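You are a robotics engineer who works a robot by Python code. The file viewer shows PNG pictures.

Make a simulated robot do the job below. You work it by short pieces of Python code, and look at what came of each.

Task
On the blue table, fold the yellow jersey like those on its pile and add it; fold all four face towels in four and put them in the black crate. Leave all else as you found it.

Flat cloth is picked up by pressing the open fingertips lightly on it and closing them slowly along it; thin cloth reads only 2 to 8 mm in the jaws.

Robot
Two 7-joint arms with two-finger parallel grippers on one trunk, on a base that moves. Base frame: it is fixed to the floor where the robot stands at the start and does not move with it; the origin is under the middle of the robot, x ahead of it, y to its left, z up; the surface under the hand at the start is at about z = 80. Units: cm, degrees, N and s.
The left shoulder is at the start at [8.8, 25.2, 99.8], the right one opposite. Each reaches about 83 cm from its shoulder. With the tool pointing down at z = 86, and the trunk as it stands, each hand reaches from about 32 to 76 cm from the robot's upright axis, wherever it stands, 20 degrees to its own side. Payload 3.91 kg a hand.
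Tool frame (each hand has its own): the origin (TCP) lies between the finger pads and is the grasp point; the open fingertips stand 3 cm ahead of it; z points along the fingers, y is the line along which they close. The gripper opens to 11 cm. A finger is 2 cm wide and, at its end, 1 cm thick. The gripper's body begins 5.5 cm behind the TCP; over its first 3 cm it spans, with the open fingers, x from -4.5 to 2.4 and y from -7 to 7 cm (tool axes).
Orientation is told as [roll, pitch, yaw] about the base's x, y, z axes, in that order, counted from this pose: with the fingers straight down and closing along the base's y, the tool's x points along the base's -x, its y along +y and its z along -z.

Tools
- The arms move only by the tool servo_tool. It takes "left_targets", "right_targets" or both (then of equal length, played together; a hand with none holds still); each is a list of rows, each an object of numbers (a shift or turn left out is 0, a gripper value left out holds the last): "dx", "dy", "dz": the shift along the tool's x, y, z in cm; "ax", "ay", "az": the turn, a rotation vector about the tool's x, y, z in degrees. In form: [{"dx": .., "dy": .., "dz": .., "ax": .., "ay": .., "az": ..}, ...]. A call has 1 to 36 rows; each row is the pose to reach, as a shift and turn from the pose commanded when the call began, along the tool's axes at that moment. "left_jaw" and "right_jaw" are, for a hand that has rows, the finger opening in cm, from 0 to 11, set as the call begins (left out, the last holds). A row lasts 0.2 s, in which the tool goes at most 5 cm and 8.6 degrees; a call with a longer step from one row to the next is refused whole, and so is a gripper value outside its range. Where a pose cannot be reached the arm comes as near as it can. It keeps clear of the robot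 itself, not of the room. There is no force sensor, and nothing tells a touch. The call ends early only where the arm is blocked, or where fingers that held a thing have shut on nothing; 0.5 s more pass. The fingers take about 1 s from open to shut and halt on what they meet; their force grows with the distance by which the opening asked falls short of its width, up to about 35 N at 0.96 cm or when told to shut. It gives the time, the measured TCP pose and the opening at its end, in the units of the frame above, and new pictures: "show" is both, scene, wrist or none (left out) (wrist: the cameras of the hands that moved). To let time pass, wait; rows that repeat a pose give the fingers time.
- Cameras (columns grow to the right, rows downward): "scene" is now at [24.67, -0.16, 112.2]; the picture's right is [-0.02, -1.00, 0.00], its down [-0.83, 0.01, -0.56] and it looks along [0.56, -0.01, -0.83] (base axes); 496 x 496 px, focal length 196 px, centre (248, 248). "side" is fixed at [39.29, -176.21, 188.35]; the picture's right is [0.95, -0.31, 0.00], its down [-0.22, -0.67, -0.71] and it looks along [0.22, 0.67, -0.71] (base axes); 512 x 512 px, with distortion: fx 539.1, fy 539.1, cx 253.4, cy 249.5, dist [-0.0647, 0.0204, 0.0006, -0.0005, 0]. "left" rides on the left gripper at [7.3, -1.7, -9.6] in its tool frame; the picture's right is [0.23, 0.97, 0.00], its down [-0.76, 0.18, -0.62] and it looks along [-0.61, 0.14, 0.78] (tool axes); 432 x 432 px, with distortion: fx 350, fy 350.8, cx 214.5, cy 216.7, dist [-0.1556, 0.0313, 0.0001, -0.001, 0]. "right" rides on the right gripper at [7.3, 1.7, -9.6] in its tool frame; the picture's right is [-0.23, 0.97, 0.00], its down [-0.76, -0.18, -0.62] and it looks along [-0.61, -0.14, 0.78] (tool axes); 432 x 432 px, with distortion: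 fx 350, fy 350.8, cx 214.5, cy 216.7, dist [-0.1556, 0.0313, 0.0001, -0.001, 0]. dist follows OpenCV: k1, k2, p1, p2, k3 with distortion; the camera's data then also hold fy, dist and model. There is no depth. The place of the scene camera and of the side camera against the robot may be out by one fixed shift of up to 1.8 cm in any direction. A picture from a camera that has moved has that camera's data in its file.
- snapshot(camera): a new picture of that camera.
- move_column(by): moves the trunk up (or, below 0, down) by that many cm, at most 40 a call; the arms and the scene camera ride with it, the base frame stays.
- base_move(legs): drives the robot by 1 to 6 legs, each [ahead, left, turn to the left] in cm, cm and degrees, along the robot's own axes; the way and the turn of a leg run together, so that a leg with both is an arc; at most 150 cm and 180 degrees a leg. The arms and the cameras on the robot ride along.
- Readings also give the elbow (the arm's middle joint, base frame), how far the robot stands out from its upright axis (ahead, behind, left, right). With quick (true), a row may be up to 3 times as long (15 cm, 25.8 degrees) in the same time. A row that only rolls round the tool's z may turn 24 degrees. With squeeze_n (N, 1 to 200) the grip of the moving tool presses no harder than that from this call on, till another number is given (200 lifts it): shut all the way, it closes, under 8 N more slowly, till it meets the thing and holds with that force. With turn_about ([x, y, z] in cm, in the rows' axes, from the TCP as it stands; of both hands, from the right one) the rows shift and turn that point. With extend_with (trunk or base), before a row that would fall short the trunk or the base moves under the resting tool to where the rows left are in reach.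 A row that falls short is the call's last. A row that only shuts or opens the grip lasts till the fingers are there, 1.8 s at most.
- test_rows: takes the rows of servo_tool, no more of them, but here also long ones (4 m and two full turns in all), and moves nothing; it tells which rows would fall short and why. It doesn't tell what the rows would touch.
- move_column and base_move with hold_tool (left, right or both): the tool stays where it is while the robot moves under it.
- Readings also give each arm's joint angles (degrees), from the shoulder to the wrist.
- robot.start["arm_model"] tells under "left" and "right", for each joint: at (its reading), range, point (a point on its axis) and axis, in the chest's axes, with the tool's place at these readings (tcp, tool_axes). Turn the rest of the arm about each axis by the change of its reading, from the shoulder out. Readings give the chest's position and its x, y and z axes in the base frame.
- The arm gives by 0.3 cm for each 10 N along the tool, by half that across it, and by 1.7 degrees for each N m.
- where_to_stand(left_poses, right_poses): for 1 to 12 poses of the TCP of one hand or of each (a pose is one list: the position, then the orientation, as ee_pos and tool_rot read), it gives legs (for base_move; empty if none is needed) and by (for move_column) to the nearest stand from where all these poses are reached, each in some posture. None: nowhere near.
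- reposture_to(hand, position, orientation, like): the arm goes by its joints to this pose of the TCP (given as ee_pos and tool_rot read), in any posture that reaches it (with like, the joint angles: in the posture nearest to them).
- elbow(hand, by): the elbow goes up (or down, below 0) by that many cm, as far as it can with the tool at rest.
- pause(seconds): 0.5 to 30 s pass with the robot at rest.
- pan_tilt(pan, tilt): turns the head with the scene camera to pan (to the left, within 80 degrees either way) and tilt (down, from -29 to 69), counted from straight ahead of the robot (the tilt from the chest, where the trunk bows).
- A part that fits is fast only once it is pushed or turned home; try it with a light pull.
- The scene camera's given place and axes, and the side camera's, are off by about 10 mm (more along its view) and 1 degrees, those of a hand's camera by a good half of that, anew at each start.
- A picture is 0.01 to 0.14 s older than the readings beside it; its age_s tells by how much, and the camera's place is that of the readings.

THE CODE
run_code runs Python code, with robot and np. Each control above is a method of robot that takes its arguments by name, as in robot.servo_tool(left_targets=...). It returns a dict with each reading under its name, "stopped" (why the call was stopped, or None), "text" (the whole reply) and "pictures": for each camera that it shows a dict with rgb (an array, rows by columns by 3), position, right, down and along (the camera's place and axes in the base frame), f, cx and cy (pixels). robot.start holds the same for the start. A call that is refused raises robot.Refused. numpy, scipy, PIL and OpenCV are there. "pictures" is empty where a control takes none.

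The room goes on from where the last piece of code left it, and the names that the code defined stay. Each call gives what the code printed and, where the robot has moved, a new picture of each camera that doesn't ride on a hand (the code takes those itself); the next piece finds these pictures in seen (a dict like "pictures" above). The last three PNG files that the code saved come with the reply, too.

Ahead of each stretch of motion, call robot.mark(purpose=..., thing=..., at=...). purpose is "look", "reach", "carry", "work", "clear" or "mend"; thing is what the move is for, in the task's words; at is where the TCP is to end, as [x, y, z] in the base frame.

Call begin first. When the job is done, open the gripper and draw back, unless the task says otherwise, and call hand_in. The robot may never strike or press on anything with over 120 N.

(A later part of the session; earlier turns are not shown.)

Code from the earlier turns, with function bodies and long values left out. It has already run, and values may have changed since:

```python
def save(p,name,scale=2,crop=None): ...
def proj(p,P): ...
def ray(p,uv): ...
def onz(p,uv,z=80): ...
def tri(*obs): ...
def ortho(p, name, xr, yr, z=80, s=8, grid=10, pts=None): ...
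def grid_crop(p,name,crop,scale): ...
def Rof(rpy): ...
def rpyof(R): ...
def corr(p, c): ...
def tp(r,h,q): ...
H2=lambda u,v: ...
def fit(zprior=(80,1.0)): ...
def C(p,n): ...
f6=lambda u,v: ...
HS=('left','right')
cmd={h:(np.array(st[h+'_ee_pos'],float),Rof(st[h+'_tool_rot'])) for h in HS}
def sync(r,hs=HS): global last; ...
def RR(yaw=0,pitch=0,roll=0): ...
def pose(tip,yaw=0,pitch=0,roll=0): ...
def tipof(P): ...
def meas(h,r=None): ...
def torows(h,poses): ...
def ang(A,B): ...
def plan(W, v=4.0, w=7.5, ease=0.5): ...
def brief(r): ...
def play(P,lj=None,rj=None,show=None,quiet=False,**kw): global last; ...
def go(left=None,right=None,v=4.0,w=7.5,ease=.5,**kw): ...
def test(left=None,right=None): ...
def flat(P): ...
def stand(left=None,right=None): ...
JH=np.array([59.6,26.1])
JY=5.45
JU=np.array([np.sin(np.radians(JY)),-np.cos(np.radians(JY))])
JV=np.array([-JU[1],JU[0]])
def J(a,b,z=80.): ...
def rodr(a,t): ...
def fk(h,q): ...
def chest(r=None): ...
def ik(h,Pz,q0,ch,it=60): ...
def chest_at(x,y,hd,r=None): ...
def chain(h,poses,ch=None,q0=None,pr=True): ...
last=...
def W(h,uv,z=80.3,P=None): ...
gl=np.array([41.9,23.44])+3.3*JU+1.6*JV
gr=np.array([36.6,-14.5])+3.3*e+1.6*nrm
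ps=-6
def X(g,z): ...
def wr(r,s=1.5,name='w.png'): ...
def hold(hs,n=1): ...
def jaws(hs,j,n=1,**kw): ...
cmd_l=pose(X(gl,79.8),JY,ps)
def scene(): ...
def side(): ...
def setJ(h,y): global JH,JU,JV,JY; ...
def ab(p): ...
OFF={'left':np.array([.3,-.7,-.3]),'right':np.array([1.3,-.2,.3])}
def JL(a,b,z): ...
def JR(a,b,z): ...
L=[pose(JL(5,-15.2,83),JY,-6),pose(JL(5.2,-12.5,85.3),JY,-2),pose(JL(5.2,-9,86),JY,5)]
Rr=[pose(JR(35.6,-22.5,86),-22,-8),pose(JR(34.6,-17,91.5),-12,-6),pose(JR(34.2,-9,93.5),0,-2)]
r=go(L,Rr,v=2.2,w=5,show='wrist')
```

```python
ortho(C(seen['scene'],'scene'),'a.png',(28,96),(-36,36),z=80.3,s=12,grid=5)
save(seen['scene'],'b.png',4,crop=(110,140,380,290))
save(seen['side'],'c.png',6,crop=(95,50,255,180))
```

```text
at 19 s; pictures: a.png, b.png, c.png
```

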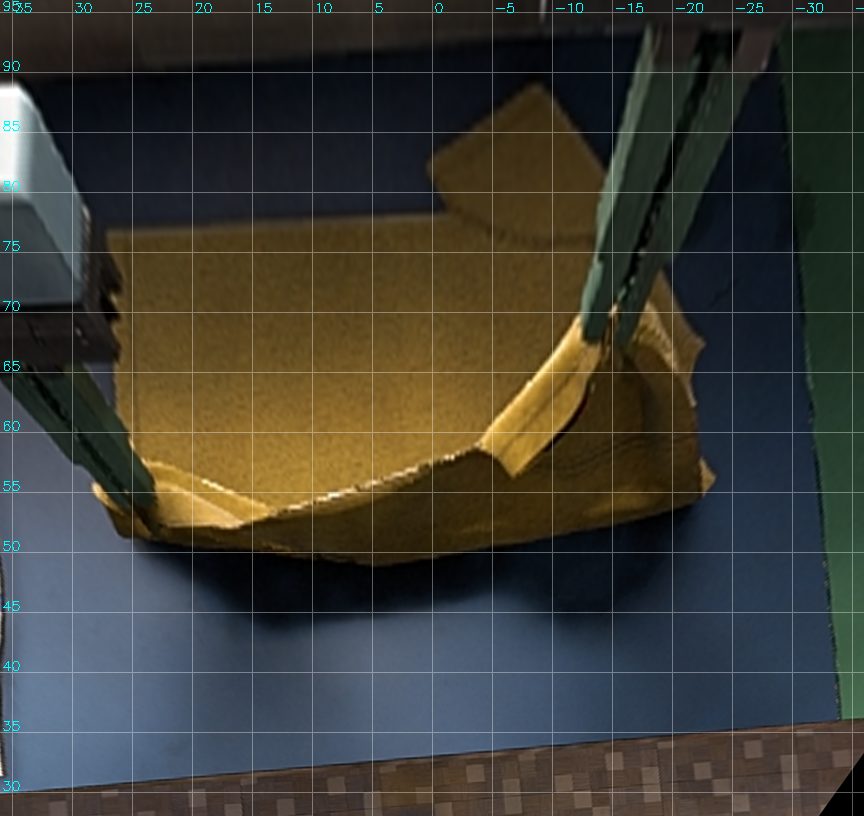

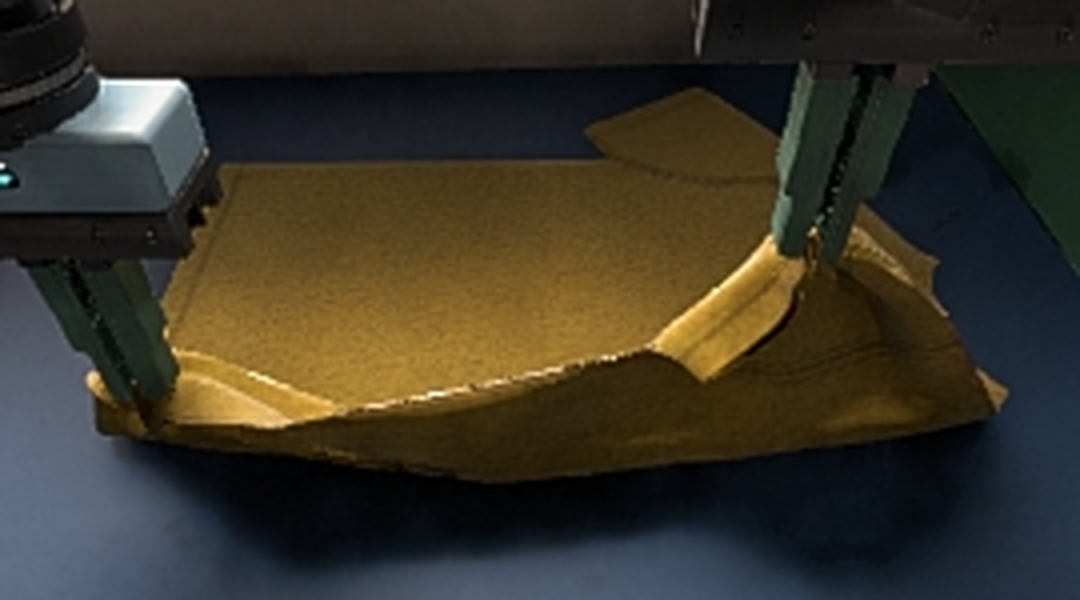

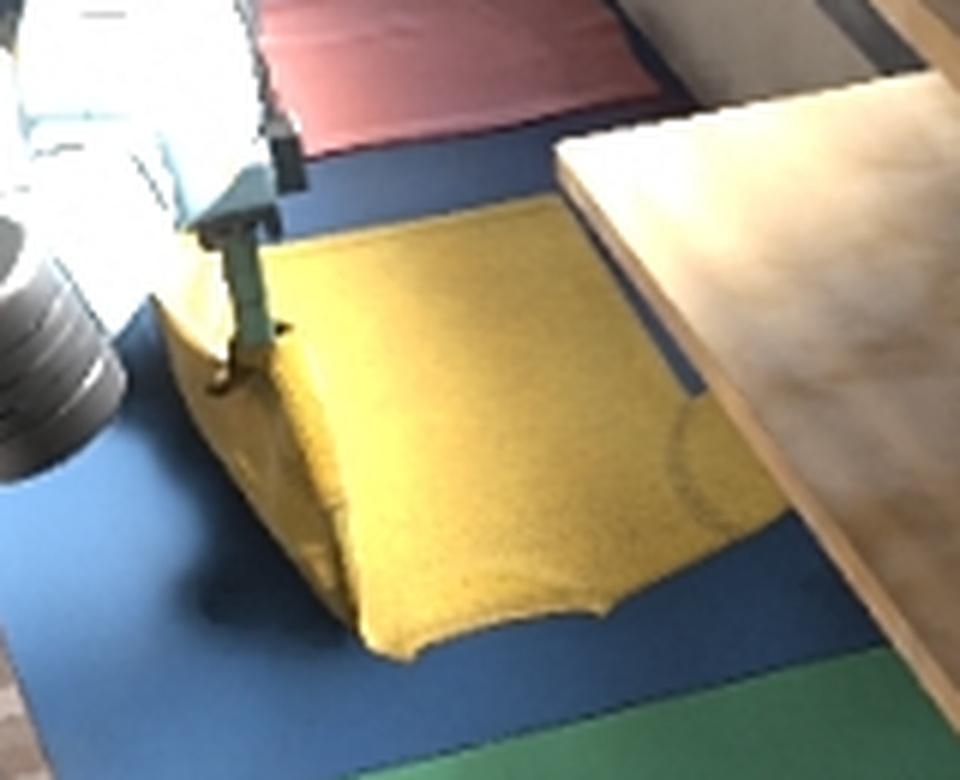

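```python
Lend=[pose(JL(5.2,-6.5,85),JY,25),pose(JL(5.2,-4.3,83),JY,45)]
Rend=[pose(JR(34,-2,90),10,12),pose(JR(34,4.3,83.5),20,30)]
Lf=[pose(JL(3.3,16.4,80),JY,-5),pose(JL(5.2,9.7,86),JY,-30),pose(JL(5.2,4,83),JY,-55)]
Rf=[pose(JR(35.5,25,80),30,-12),pose(JR(34.5,9.7,93),5,-35),pose(JR(34,-4.5,83.5),-20,-55)]
for b in [(12,0,3),(15,0,3),(15,0,10),(13,-4,10),(12,0,12),(15,-5,12),(17,0,5)]:
    ch=chest_at(*b)
    print(b,[np.round(chain(h,P,ch,pr=False),1).tolist() for h,P in (('left',[cmd['left']]+Lend),('right',[cmd['right']]+Rend),('left',Lf),('right',Rf))])
ch=chest_at(14,0,10);chain('right',[cmd['right']]+Rend+Rf,ch);chain('left',[cmd['left']]+Lend+Lf,ch)
```

```text
(12, 0, 3) [[0.0, 11.0], [0.0, 8.7], [0.0, 3.4], [1.5, 0.0]]
(15, 0, 3) [[0.0, 12.2], [0.0, 11.5], [1.1, 0.0], [0.0, 3.8]]
(15, 0, 10) [[0.0, 11.2], [0.0, 13.0], [0.0, 4.0], [0.3, 0.0]]
(13, -4, 10) [[0.0, 9.3], [0.0, 11.5], [0.0, 6.6], [0.0, 7.2]]
(12, 0, 12) [[0.0, 7.9], [0.0, 11.6], [0.0, 11.6], [0.0, 0.8]]
(15, -5, 12) [[0.0, 10.1], [0.0, 13.0], [0.0, 4.3], [0.0, 6.4]]
(17, 0, 5) [[0.0, 10.1], [0.0, 13.3], [2.1, 0.0], [0.0, 1.1]]
right [53. -9. 94.] q [151.  42. -84. 128. -64.  96. -82.] err 0.0 elbow [ 54. -39. 111.] wrist [ 52.  -9. 116.]
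right [60. -8. 90.] q [ 146.   38.  -94.  108.  -61.   97. -109.] err 0.0 elbow [ 56. -37. 109.] wrist [ 65.  -7. 112.]
right [66. -8. 84.] q [ 142.   24. -111.   78.  -53.  103. -140.] err 0.0 elbow [ 59. -29. 108.] wrist [ 77.  -4. 103.]
right [87. -8. 80.] q [ 137.   26. -108.   63.  -78.   71. -165.] err 0.0 elbow [ 59. -30. 105.] wrist [ 83. -10. 102.]
right [72. -8. 93.] q [ 152.   43.  -99.  120. -104.   84.  -97.] err 0.0 elbow [ 54. -40. 111.] wrist [ 59.  -9. 111.]
right [58. -8. 84.] q [ 156.    8. -120.  144. -109.  104.  -18.] err 0.0 elbow [ 56. -21. 115.] wrist [41. -2. 96.]
left [51. 20. 86.] q [145.  38. -96. 123. 110. -88.  76.] err 0.0 elbow [ 41.  49. 109.] wrist [ 52.  20. 108.]
left [53. 20. 85.] q [ 140.   31. -100.  102.  124.  -96.   63.] err 0.0 elbow [ 44.  45. 107.] wrist [ 62.  20. 105.]
left [55. 20. 83.] q [ 139.   19. -114.   80.  140. -105.   47.] err 0.0 elbow [ 48.  40. 106.] wrist [71. 21. 98.]
left [76. 23. 80.] q [ 142.   17. -115.   70.  108.  -73.   40.] err 0.0 elbow [ 48.  39. 107.] wrist [ 74.  23. 102.]
left [69. 21. 86.] q [ 152.   32. -112.  112.   78.  -65.   77.] err 0.0 elbow [ 42.  46. 112.] wrist [ 58.  20. 105.]
left [64. 21. 83.] q [ 146.   35. -121.  138.   30.  -78.  112.] err 0.0 elbow [ 42.  47. 108.] wrist [46. 20. 95.]
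at 19 s; pictures: none, as the robot has not moved
```

```python
def base_to(x,y,hd,hold_tool=None,via=()):
    global last
    b=np.array(last['robot x, y, heading'],float);legs=[]
    for (x_,y_,h_) in list(via)+[(x,y,hd)]:
        dh=h_-b[2];t=np.radians(b[2]);d=np.array([x_-b[0],y_-b[1]])
        d=np.array([[np.cos(t),np.sin(t)],[-np.sin(t),np.cos(t)]])@d
        th=np.radians(dh)
        if abs(th)>1e-3:
            V=np.array([[np.sin(th),-(1-np.cos(th))],[1-np.cos(th),np.sin(th)]])/th; d=np.linalg.solve(V,d)
        legs.append([float(d[0]),float(d[1]),float(dh)]);b=np.array([x_,y_,h_],float)
    kw={'hold_tool':hold_tool} if hold_tool else {}
    r=robot.base_move(legs=legs,**kw);sync(r);print(legs);print(brief(r))
    if r['stopped']: print(r['text'])
    return r
r=base_to(13,-4,10,'both')
print(r['text'])
print(test(Lend,Rend))
```

```text
[[12.388162962907424, -5.384571505349592, 10.1]]
t=24.1 stopped=None base=[12.79, -4.04, 10.1]
 left tip [50.61 19.86 85.69] rot [-0.2, 5.1, 2.7] open 0.49  tcp-cmd [0. 0. 0.]
 right tip [53.   -8.58 93.84] rot [0.0, -2.1, 0.2] open 0.34  tcp-cmd [0. 0. 0.]
time_s: 24.1
left_ee_pos: [50.88, 19.88, 88.68]
left_tool_rot: [-0.2, 5.1, 2.7]
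left_opening: 0.49
left_joint angles: [144.2, 44.0, -96.6, 121.9, 109.3, -90.1, 69.5]
left_elbow: [37.8, 47.1, 107.71]
right_ee_pos: [52.89, -8.58, 96.84]
right_tool_rot: [0.0, -2.1, 0.2]
right_opening: 0.34
right_joint angles: [150.7, 34.7, -85.7, 122.5, -64.9, 94.5, -80.8]
right_elbow: [54.7, -39.21, 112.19]
trunk travel left (down, up): [-25.7, 25.7]
robot x, y, heading: [12.79, -4.04, 10.1]
stands out: [48.0, 32.0, 53.0, 48.0]
chest position: [19.91, -2.99, 101.0]
chest axes: [[0.7984, 0.1417, -0.5853], [-0.1748, 0.9846, -0.0001], [0.5762, 0.1024, 0.8108]]
head pan, tilt: [3.0, 52.0]
every row is in reach
at 25 s; pictures: scene, side
```

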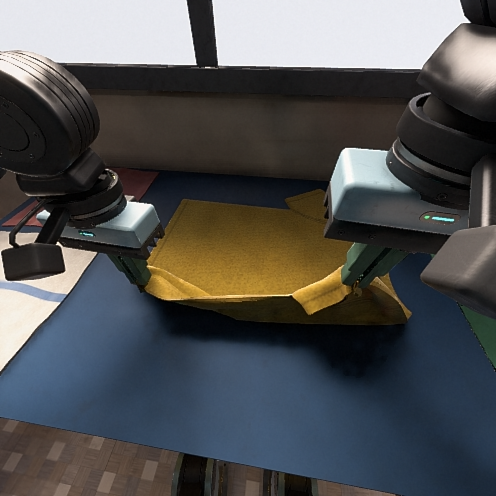

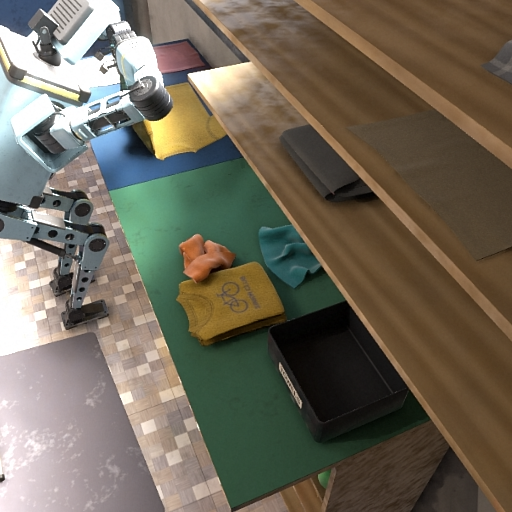

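```python
r=go(Lend,Rend,v=2.0,w=6,show='wrist');wr(r)
s=scene();ortho(s,'a.png',(38,96),(-36,36),z=80.8,s=12,grid=5)
save(side()['rgb'],'c.png',6,crop=(95,50,255,180))
```

```text
t=27.5 stopped=None base=[12.8, -4.05, 10.1]
 left tip [55.24 20.07 82.74] rot [-0.3, 44.8, 2.6] open 0.49  tcp-cmd [-0.04 -0.02  0.05]
 right tip [66.37 -7.76 83.76] rot [0.1, 29.9, 20.0] open 0.34  tcp-cmd [ 0.06 -0.02 -0.04]
at 28 s; pictures: scene, side, w.png, a.png, c.png
```

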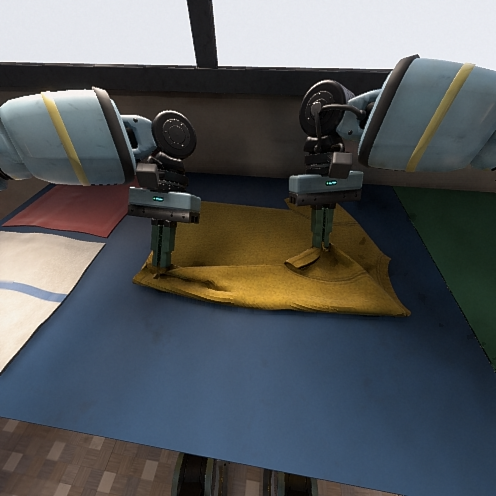

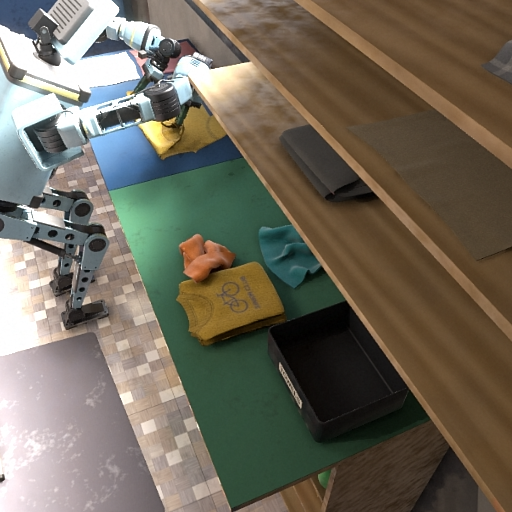

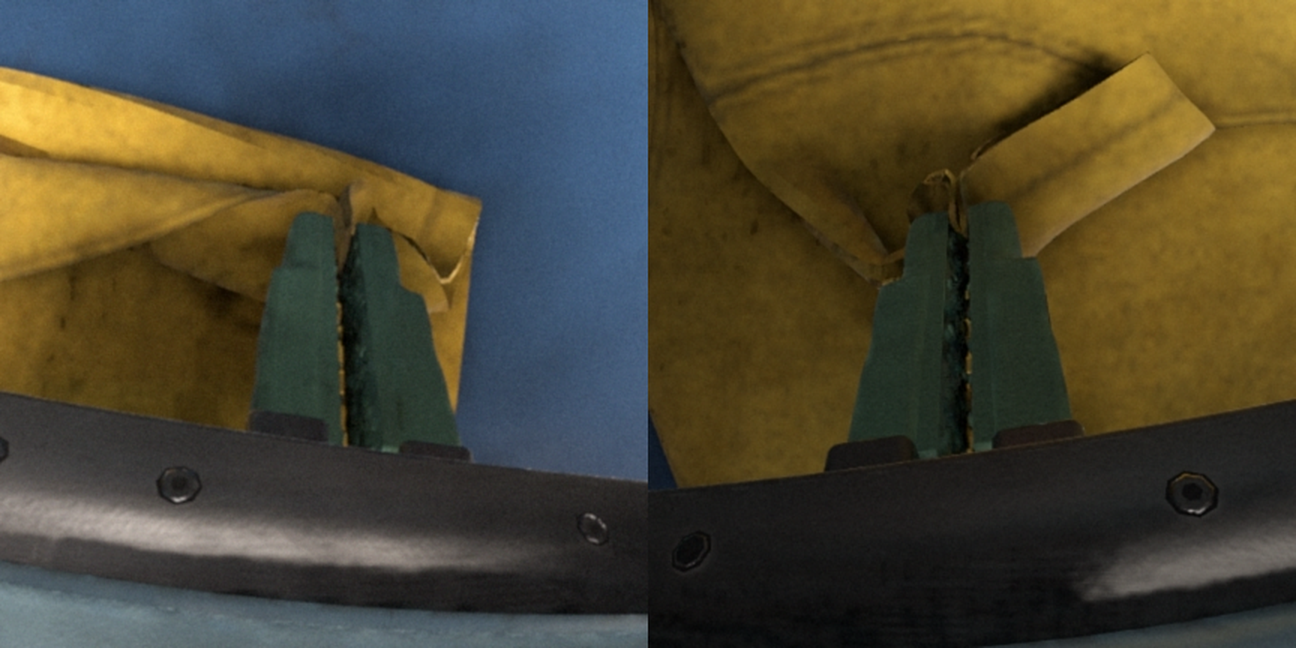

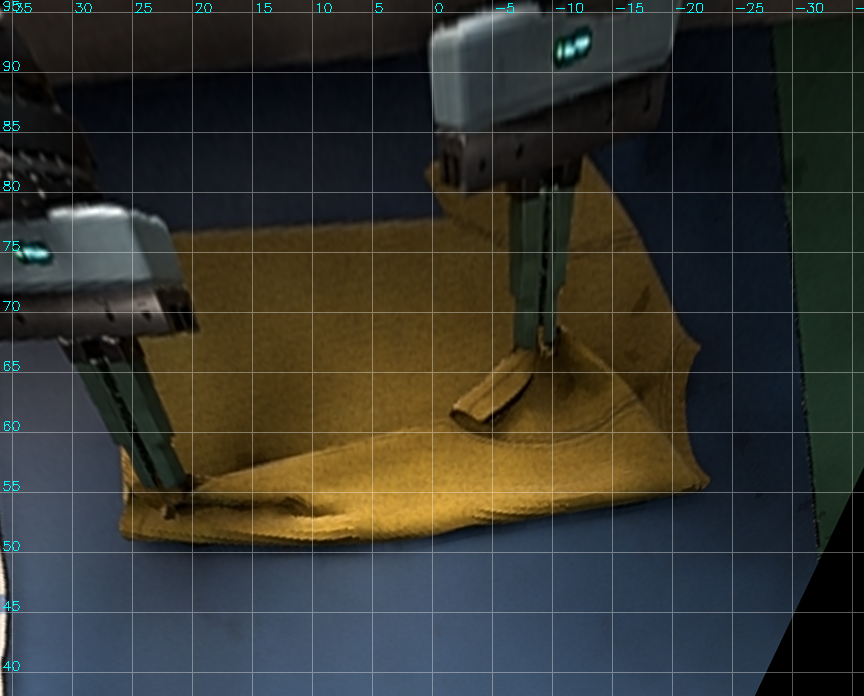

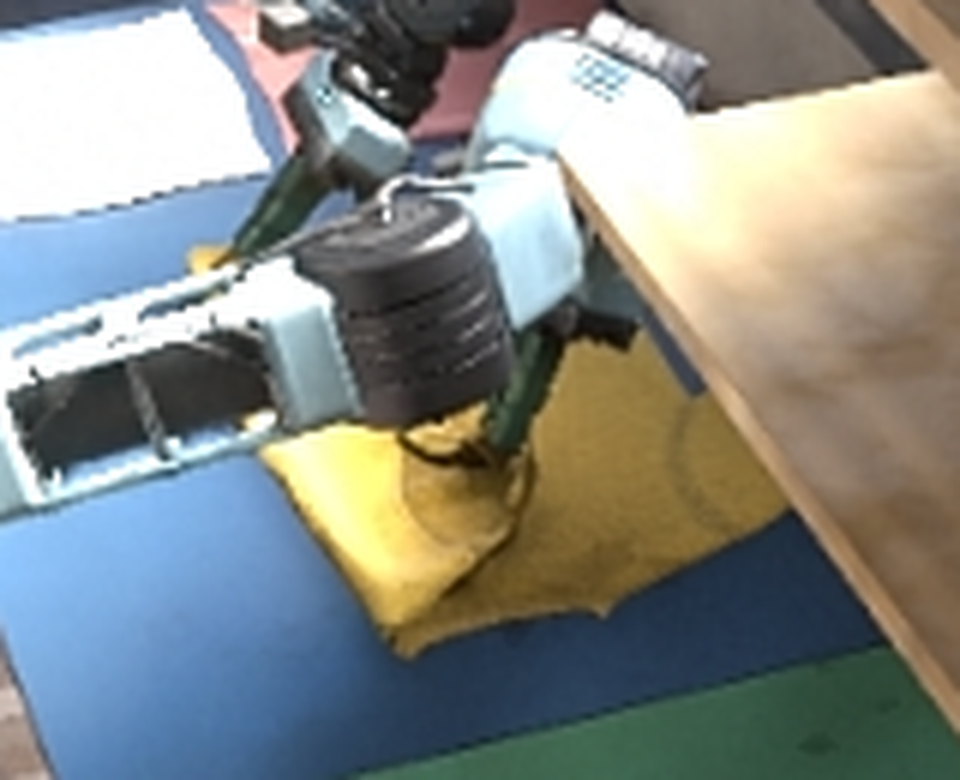

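```python
r=go(pose(JL(5.2,-5.6,82.5),JY,50),pose(JR(34.6,-1.2,83.2),15,40),v=1.5,w=5,show='wrist');wr(r)
s=scene();ortho(s,'a.png',(38,96),(-36,36),z=80.8,s=12,grid=5)
```

```text
t=28.9 stopped=None base=[12.8, -4.05, 10.1]
 left tip [54.04 20.02 82.15] rot [-0.3, 50.0, 2.5] open 0.49  tcp-cmd [ 0.07  0.   -0.05]
 right tip [60.86 -8.62 83.48] rot [-0.2, 40.0, 14.8] open 0.34  tcp-cmd [ 0.01 -0.   -0.02]
at 29 s; pictures: scene, side, w.png, a.png
```

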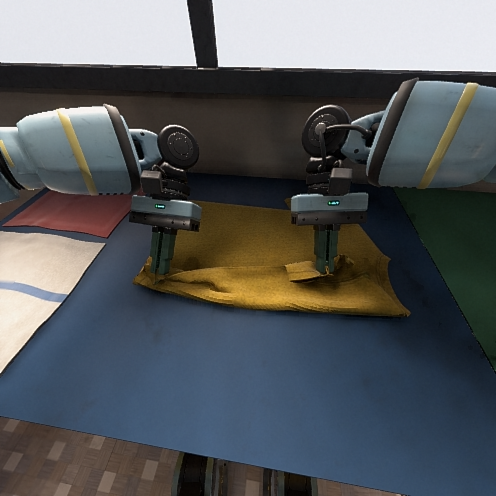

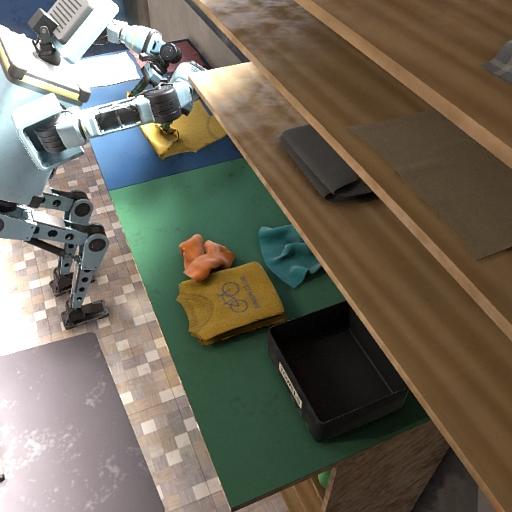

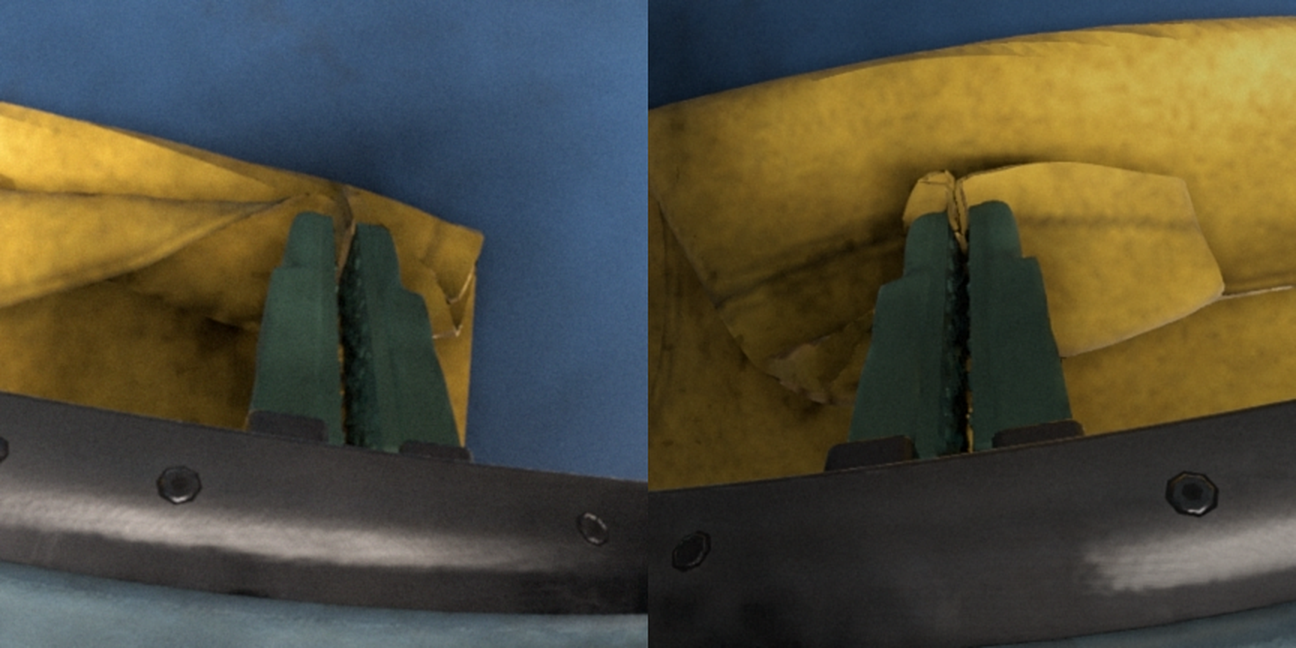

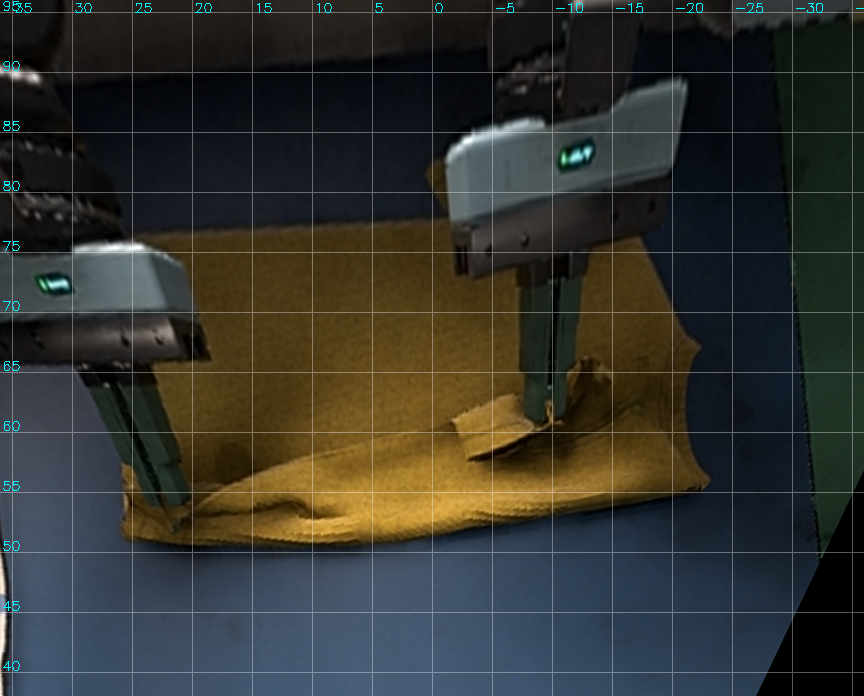

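```python
robot.mark(purpose="mend",thing="yellow jersey",at=list(JL(4.6,-13.5,86.5).round(1)))
L=[pose(JL(5,-8.5,84.5),JY,30),pose(JL(4.8,-12,84.5),JY,10),pose(JL(4.6,-14.5,82.5),JY,0)]
Rr=[pose(JR(36,-8,91),5,20),pose(JR(36.5,-17,90),-12,12),pose(JR(36.8,-22,84),-22,10)]
t=test(L,Rr);print(t)
if 'short' not in t:
    r=go(L,Rr,v=2.2,w=7,show='wrist');wr(r)
    s=scene();ortho(s,'a.png',(38,96),(-36,36),z=80.8,s=12,grid=5)
```

```text
right hand would fall short: row 3 (row 3: the arm would meet the robot's body; short by 6.4 cm and 8.0 degrees; the last pose is in reach with the trunk moved by 15.0 cm; with extend_with the robot looks for a place from which the rows are in reach)
at 29 s; pictures: scene, side
```

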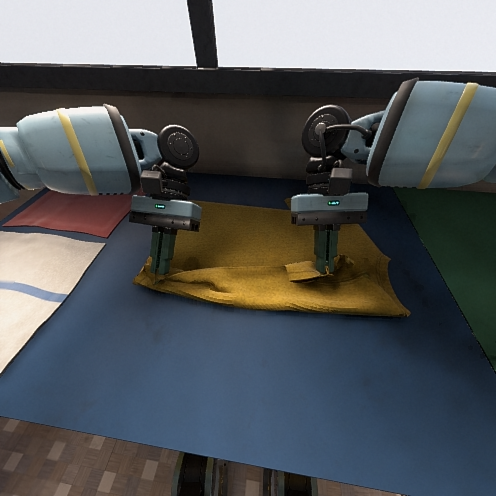

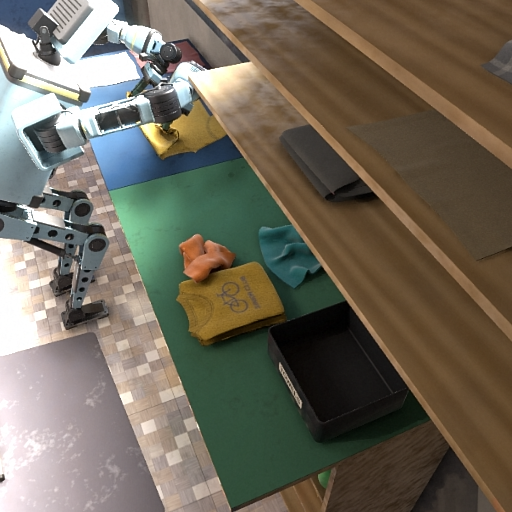

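```python
L=[pose(JL(5,-8.5,84.3),JY,40),pose(JL(4.8,-12,84.3),JY,30),pose(JL(4.6,-14.3,82.5),JY,20)]
Rr=[pose(JR(36,-8,91),5,38),pose(JR(36.5,-17,90),-8,36),pose(JR(36.8,-21.5,84.5),-14,35)]
t=test(L,Rr);print(t)
if 'short' not in t:
    r=go(L,Rr,v=2.2,w=7,show='wrist');wr(r)
    s=scene();ortho(s,'a.png',(38,96),(-36,36),z=80.8,s=12,grid=5)
    save(side()['rgb'],'c.png',6,crop=(95,50,255,180))
```

```text
every row is in reach
t=32.2 stopped=None base=[12.8, -4.05, 10.1]
 left tip [45.3  20.16 82.19] rot [0.0, 20.0, 2.9] open 0.49  tcp-cmd [ 0.04 -0.02 -0.01]
 right tip [ 40.67 -11.86  84.78] rot [0.2, 34.9, -14.0] open 0.34  tcp-cmd [-0.03 -0.03 -0.02]
at 32 s; pictures: scene, side, w.png, a.png, c.png
```

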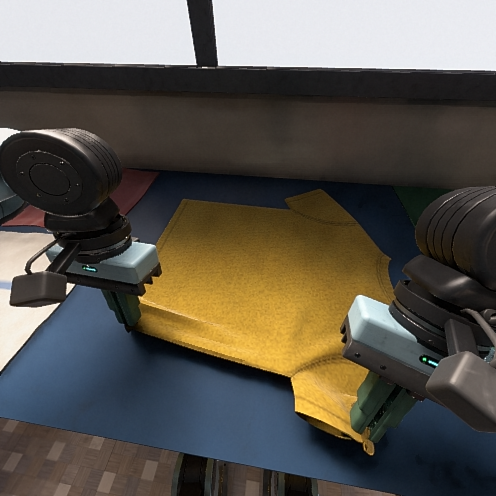

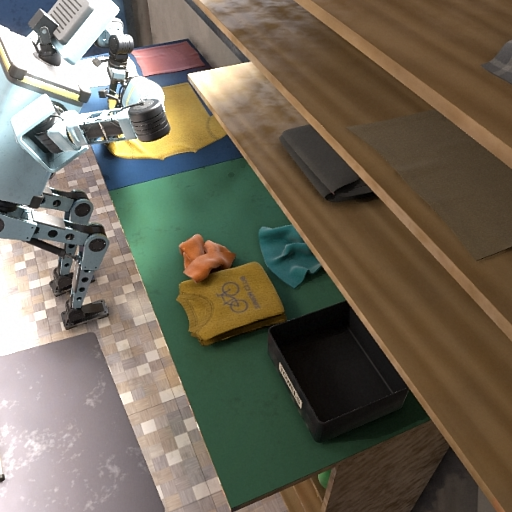

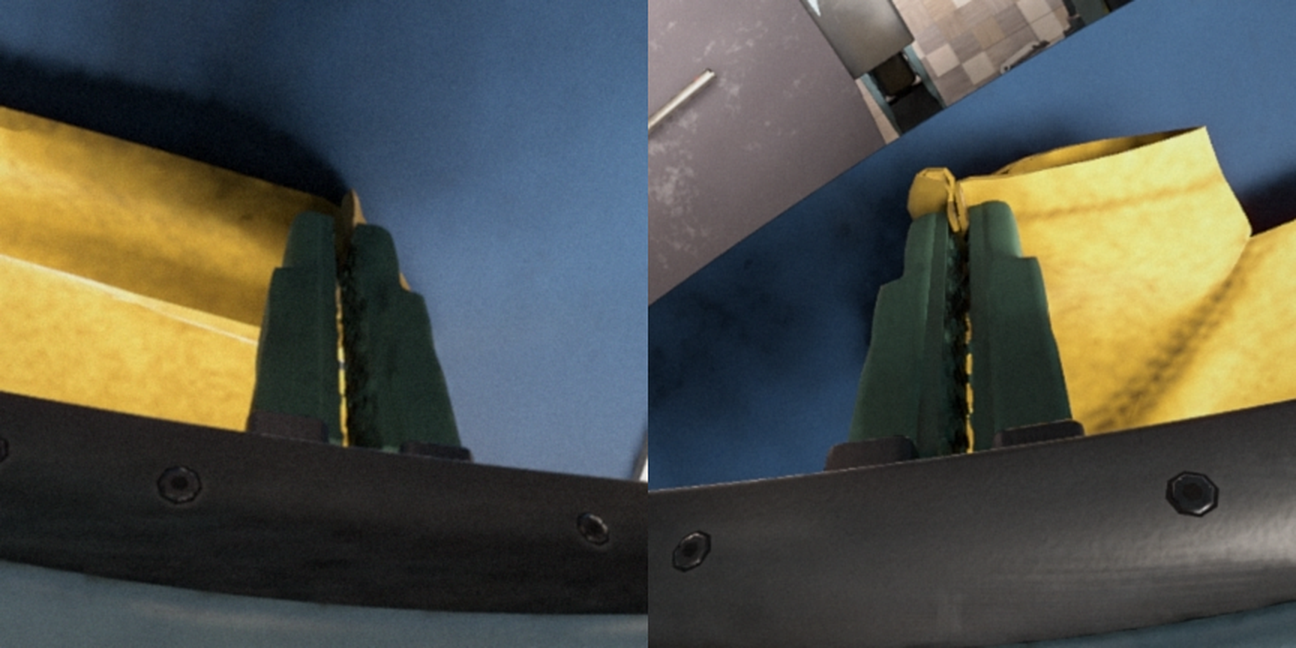

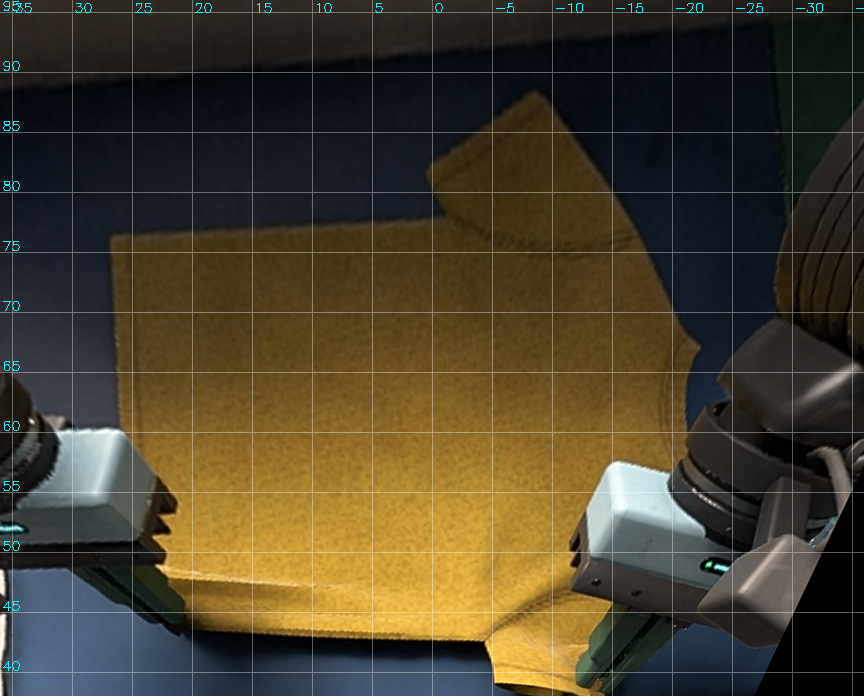

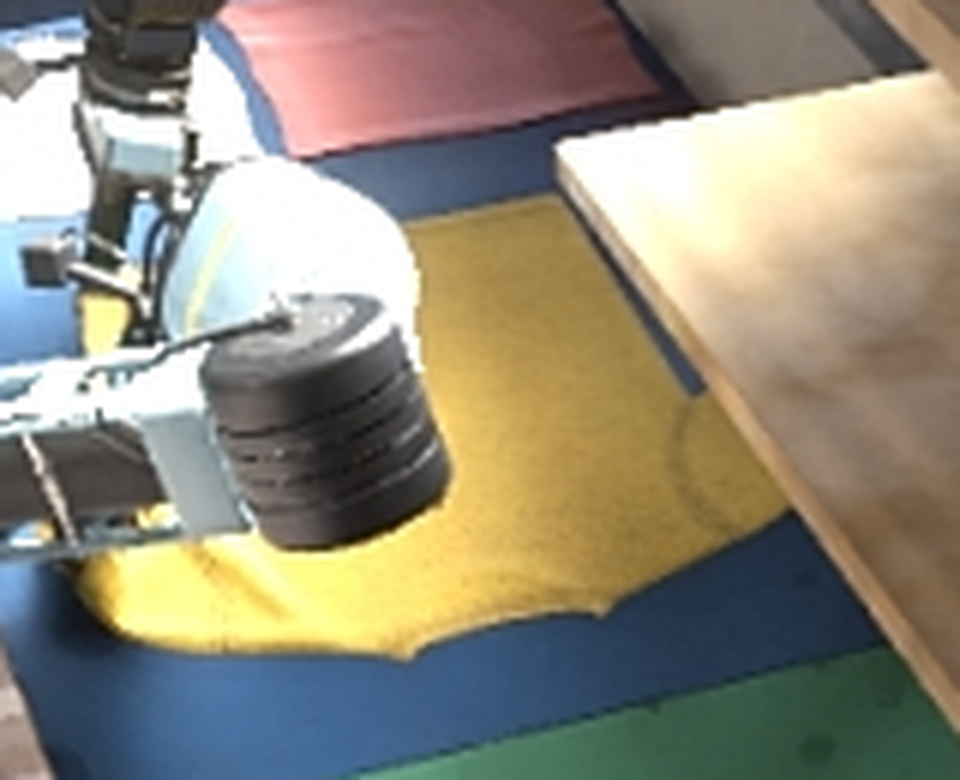

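```python
robot.mark(purpose="work",thing="yellow jersey",at=list(JL(4.4,-5,85).round(1)))
L=[pose(JL(4.4,-12,84),JY,42),pose(JL(4.4,-9.7,84.3),JY,56),pose(JL(4.4,-7.7,83.8),JY,65)]
Rr=[pose(JR(37,-15.5,89.5),-5,45),pose(JR(37,-8,89.5),5,48),pose(JR(36.7,-2.5,86),12,45)]
t=test(L,Rr);print(t)
if 'short' not in t:
    r=go(L,Rr,v=2.0,w=6,show='wrist');wr(r)
    s=scene();ortho(s,'a.png',(38,96),(-36,36),z=80.8,s=12,grid=5)
    save(side()['rgb'],'c.png',6,crop=(95,50,255,180))
```

```text
every row is in reach
t=35.3 stopped=None base=[12.81, -4.05, 10.1]
 left tip [51.89 20.7  83.52] rot [0.1, 64.9, 2.8] open 0.49  tcp-cmd [ 0.05 -0.02  0.02]
 right tip [ 59.75 -10.84  86.34] rot [0.1, 44.8, 11.9] open 0.34  tcp-cmd [ 0.09 -0.07  0.05]
at 36 s; pictures: scene, side, w.png, a.png, c.png
```

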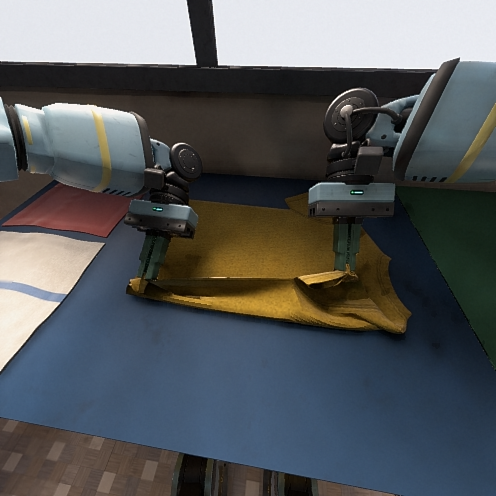

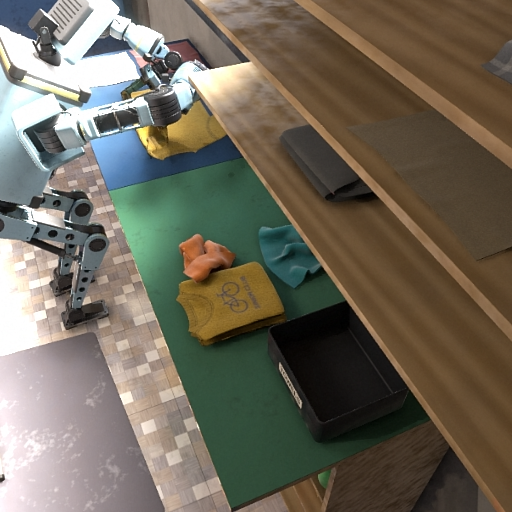

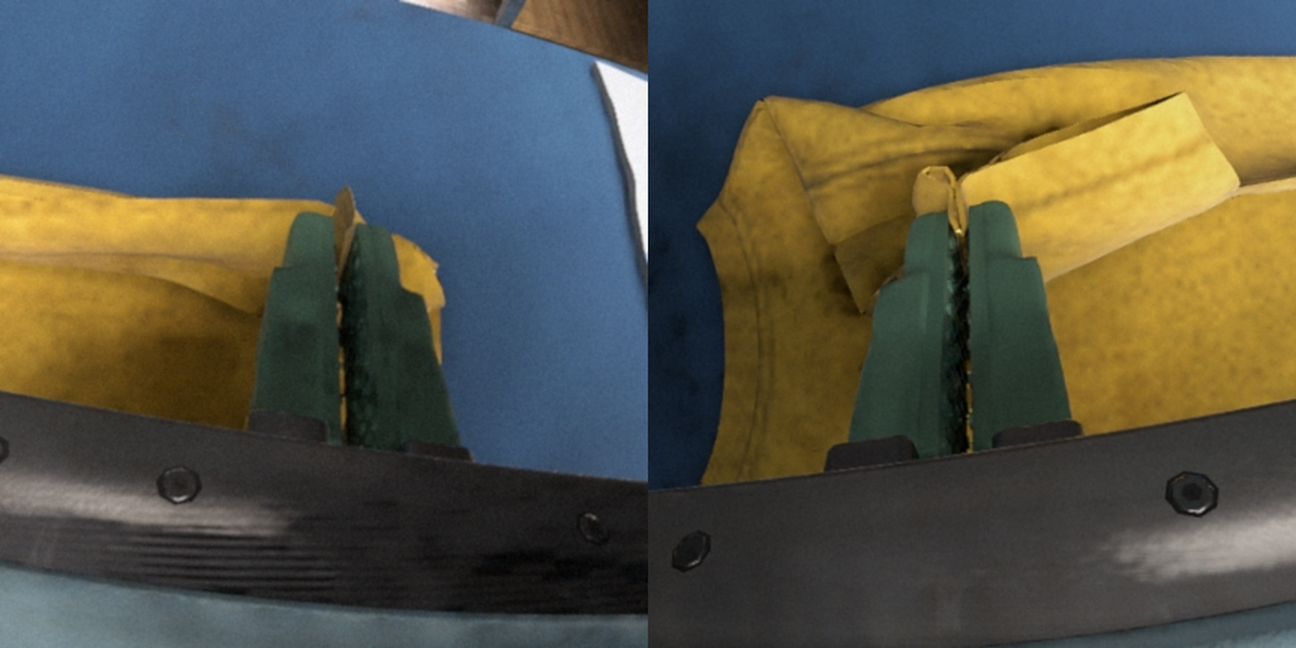

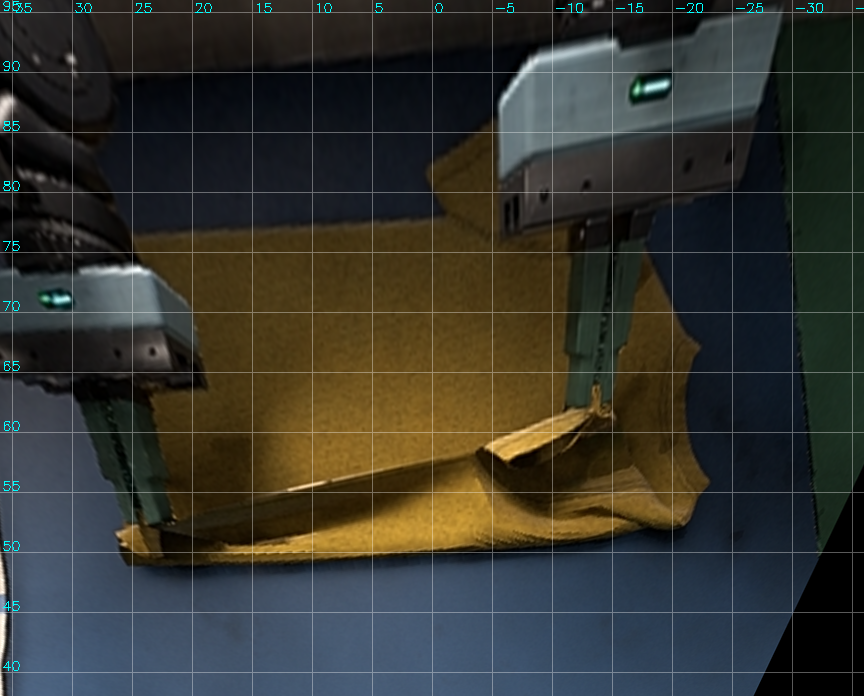

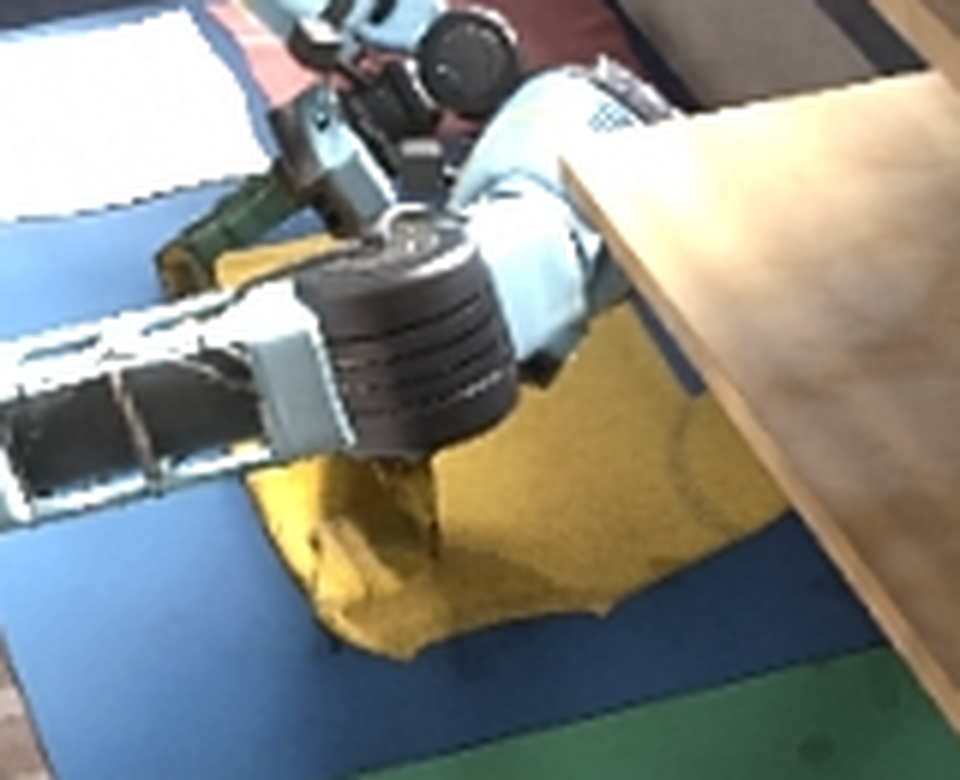

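```python
L=[pose(JL(4.4,-6.6,83.2),JY,70)]
Rr=[pose(JR(36.3,1.5,84.8),22,45)]
t=test(L,Rr);print(t)
if 'short' not in t:
    r=go(L,Rr,v=1.5,w=5,show='wrist');wr(r)
    s=scene();ortho(s,'a.png',(38,96),(-36,36),z=80.8,s=12,grid=5)
```

```text
left hand would fall short: row 1 (row 1: joint 3, 5, 6 at its end (1 is at the shoulder); short by 0.8 cm and 3.0 degrees; no clear posture reaches the last pose from here; it does with the base 10.0 cm ahead and 0.0 to the left; it does with the tool turned by [-5.0, 0.0, 14.0] degrees about the base axes; with extend_with the robot looks for a place from which the rows are in reach)
at 36 s; pictures: scene, side
```

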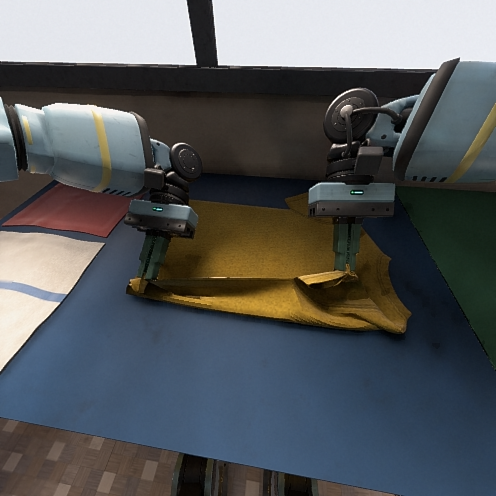

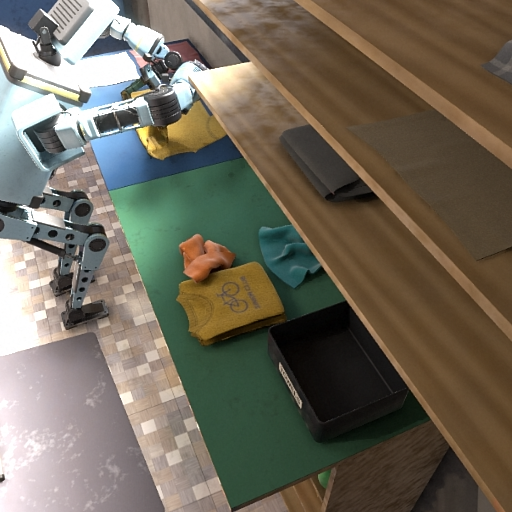

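```python
L=[pose(JL(4.4,-6.4,83.2),JY+3,63)]
t=test(L,Rr);print(t)
if 'short' not in t:
    r=go(L,Rr,v=1.5,w=5,show='wrist');wr(r)
    s=scene();ortho(s,'a.png',(38,96),(-36,36),z=80.8,s=12,grid=5)
```

```text
every row is in reach
t=37.5 stopped=None base=[12.8, -4.05, 10.1]
 left tip [53.18 20.72 82.88] rot [0.1, 63.1, 6.0] open 0.49  tcp-cmd [ 0.05 -0.07 -0.02]
 right tip [ 63.67 -10.17  85.13] rot [0.4, 45.1, 22.2] open 0.34  tcp-cmd [ 0.05 -0.01  0.03]
at 38 s; pictures: scene, side, w.png, a.png
```

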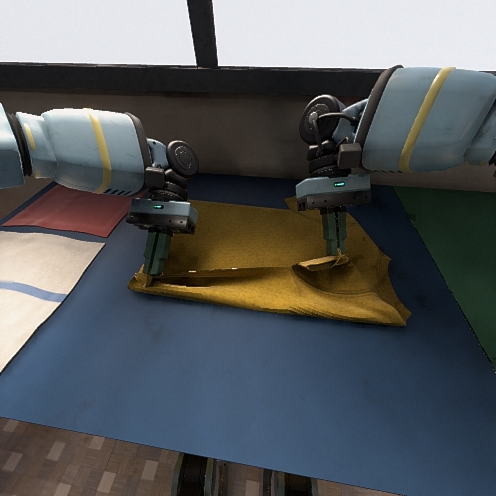

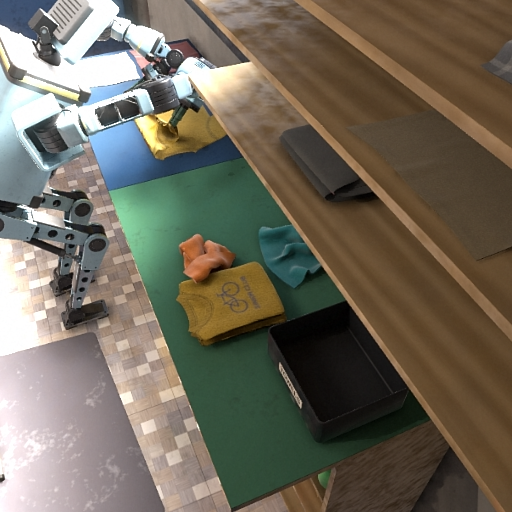

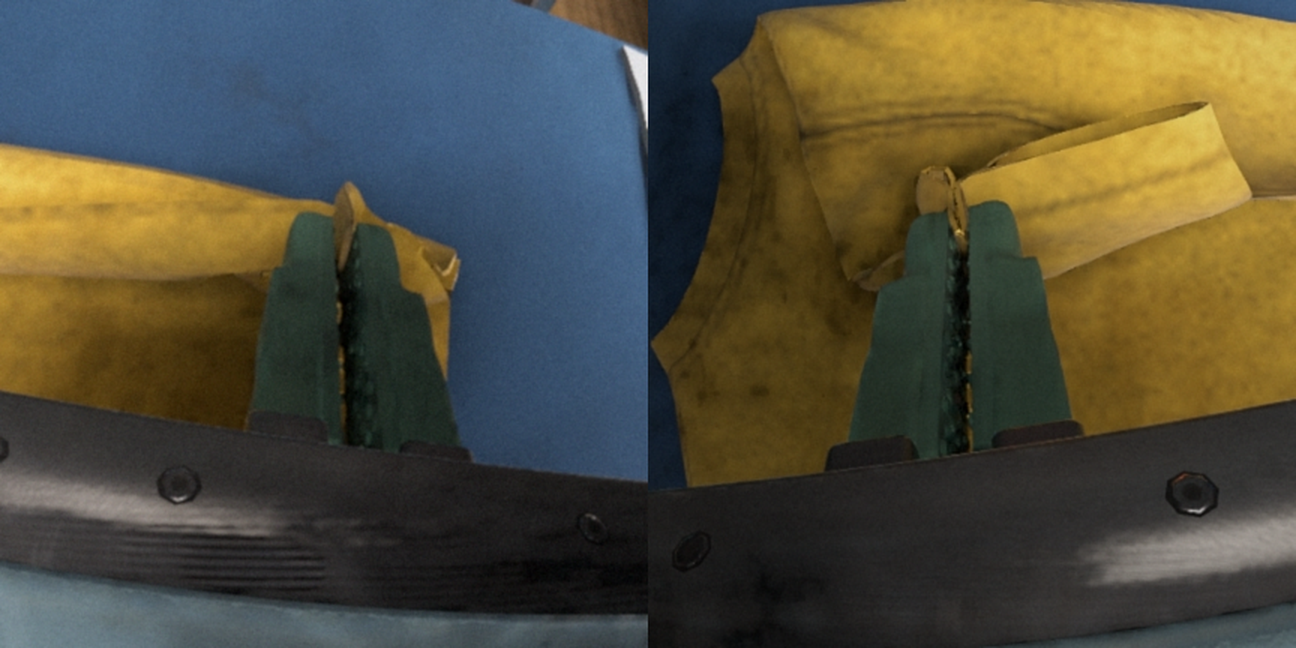

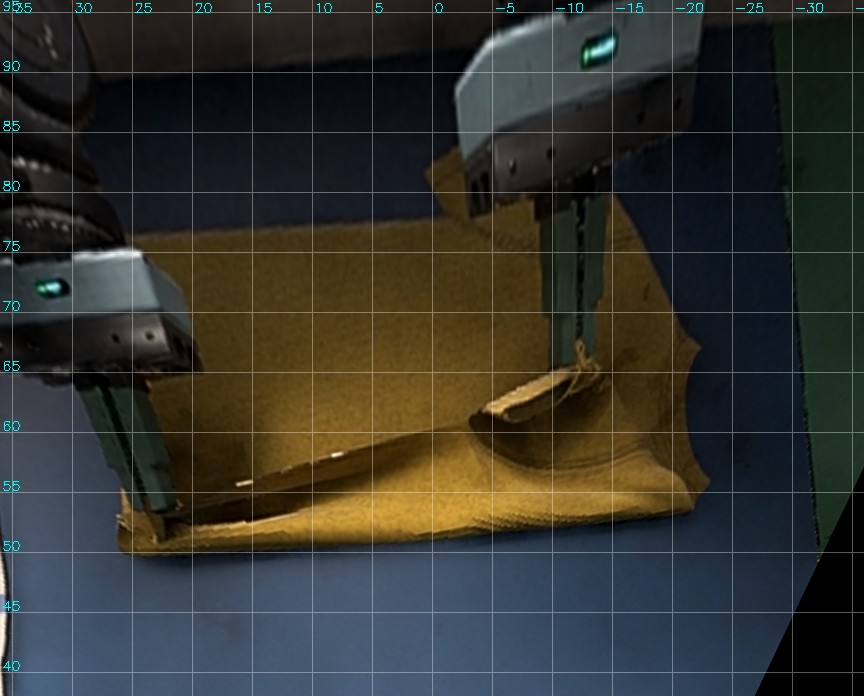

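```python
robot.mark(purpose="clear",thing="yellow jersey",at=list(JL(4,2,90).round(1)))
r=jaws(HS,4.0,show='wrist');wr(r)
L=[pose(JL(4.2,-3,85),JY+3,52),pose(JL(3.8,5,88),JY,25)]
Rr=[pose(JR(36.2,4,87.5),22,36),pose(JR(36,11,89),24,15)]
t=test(L,Rr);print(t)
if 'short' not in t:
    r=go(L,Rr,v=3,w=7.5)
    s=scene();ortho(s,'a.png',(38,96),(-36,36),z=80.8,s=12,grid=5)
    save(s,'b.png',4,crop=(110,180,420,350))
```

```text
t=38.9 stopped=None base=[12.8, -4.05, 10.1]
 left tip [53.17 20.73 82.87] rot [0.1, 63.1, 6.0] open 4.00  tcp-cmd [ 0.04 -0.06 -0.03]
 right tip [ 63.67 -10.18  85.13] rot [0.4, 45.1, 22.2] open 4.04  tcp-cmd [ 0.05 -0.02  0.03]
every row is in reach
t=40.7 stopped=None base=[12.8, -4.05, 10.1]
 left tip [64.59 21.95 87.68] rot [-0.2, 25.0, 2.6] open 4.00  tcp-cmd [ 0.11 -0.   -0.02]
 right tip [73.17 -9.45 89.28] rot [0.2, 15.0, 23.9] open 4.04  tcp-cmd [ 0.06 -0.07 -0.02]
at 41 s; pictures: scene, side, w.png, a.png, b.png
```

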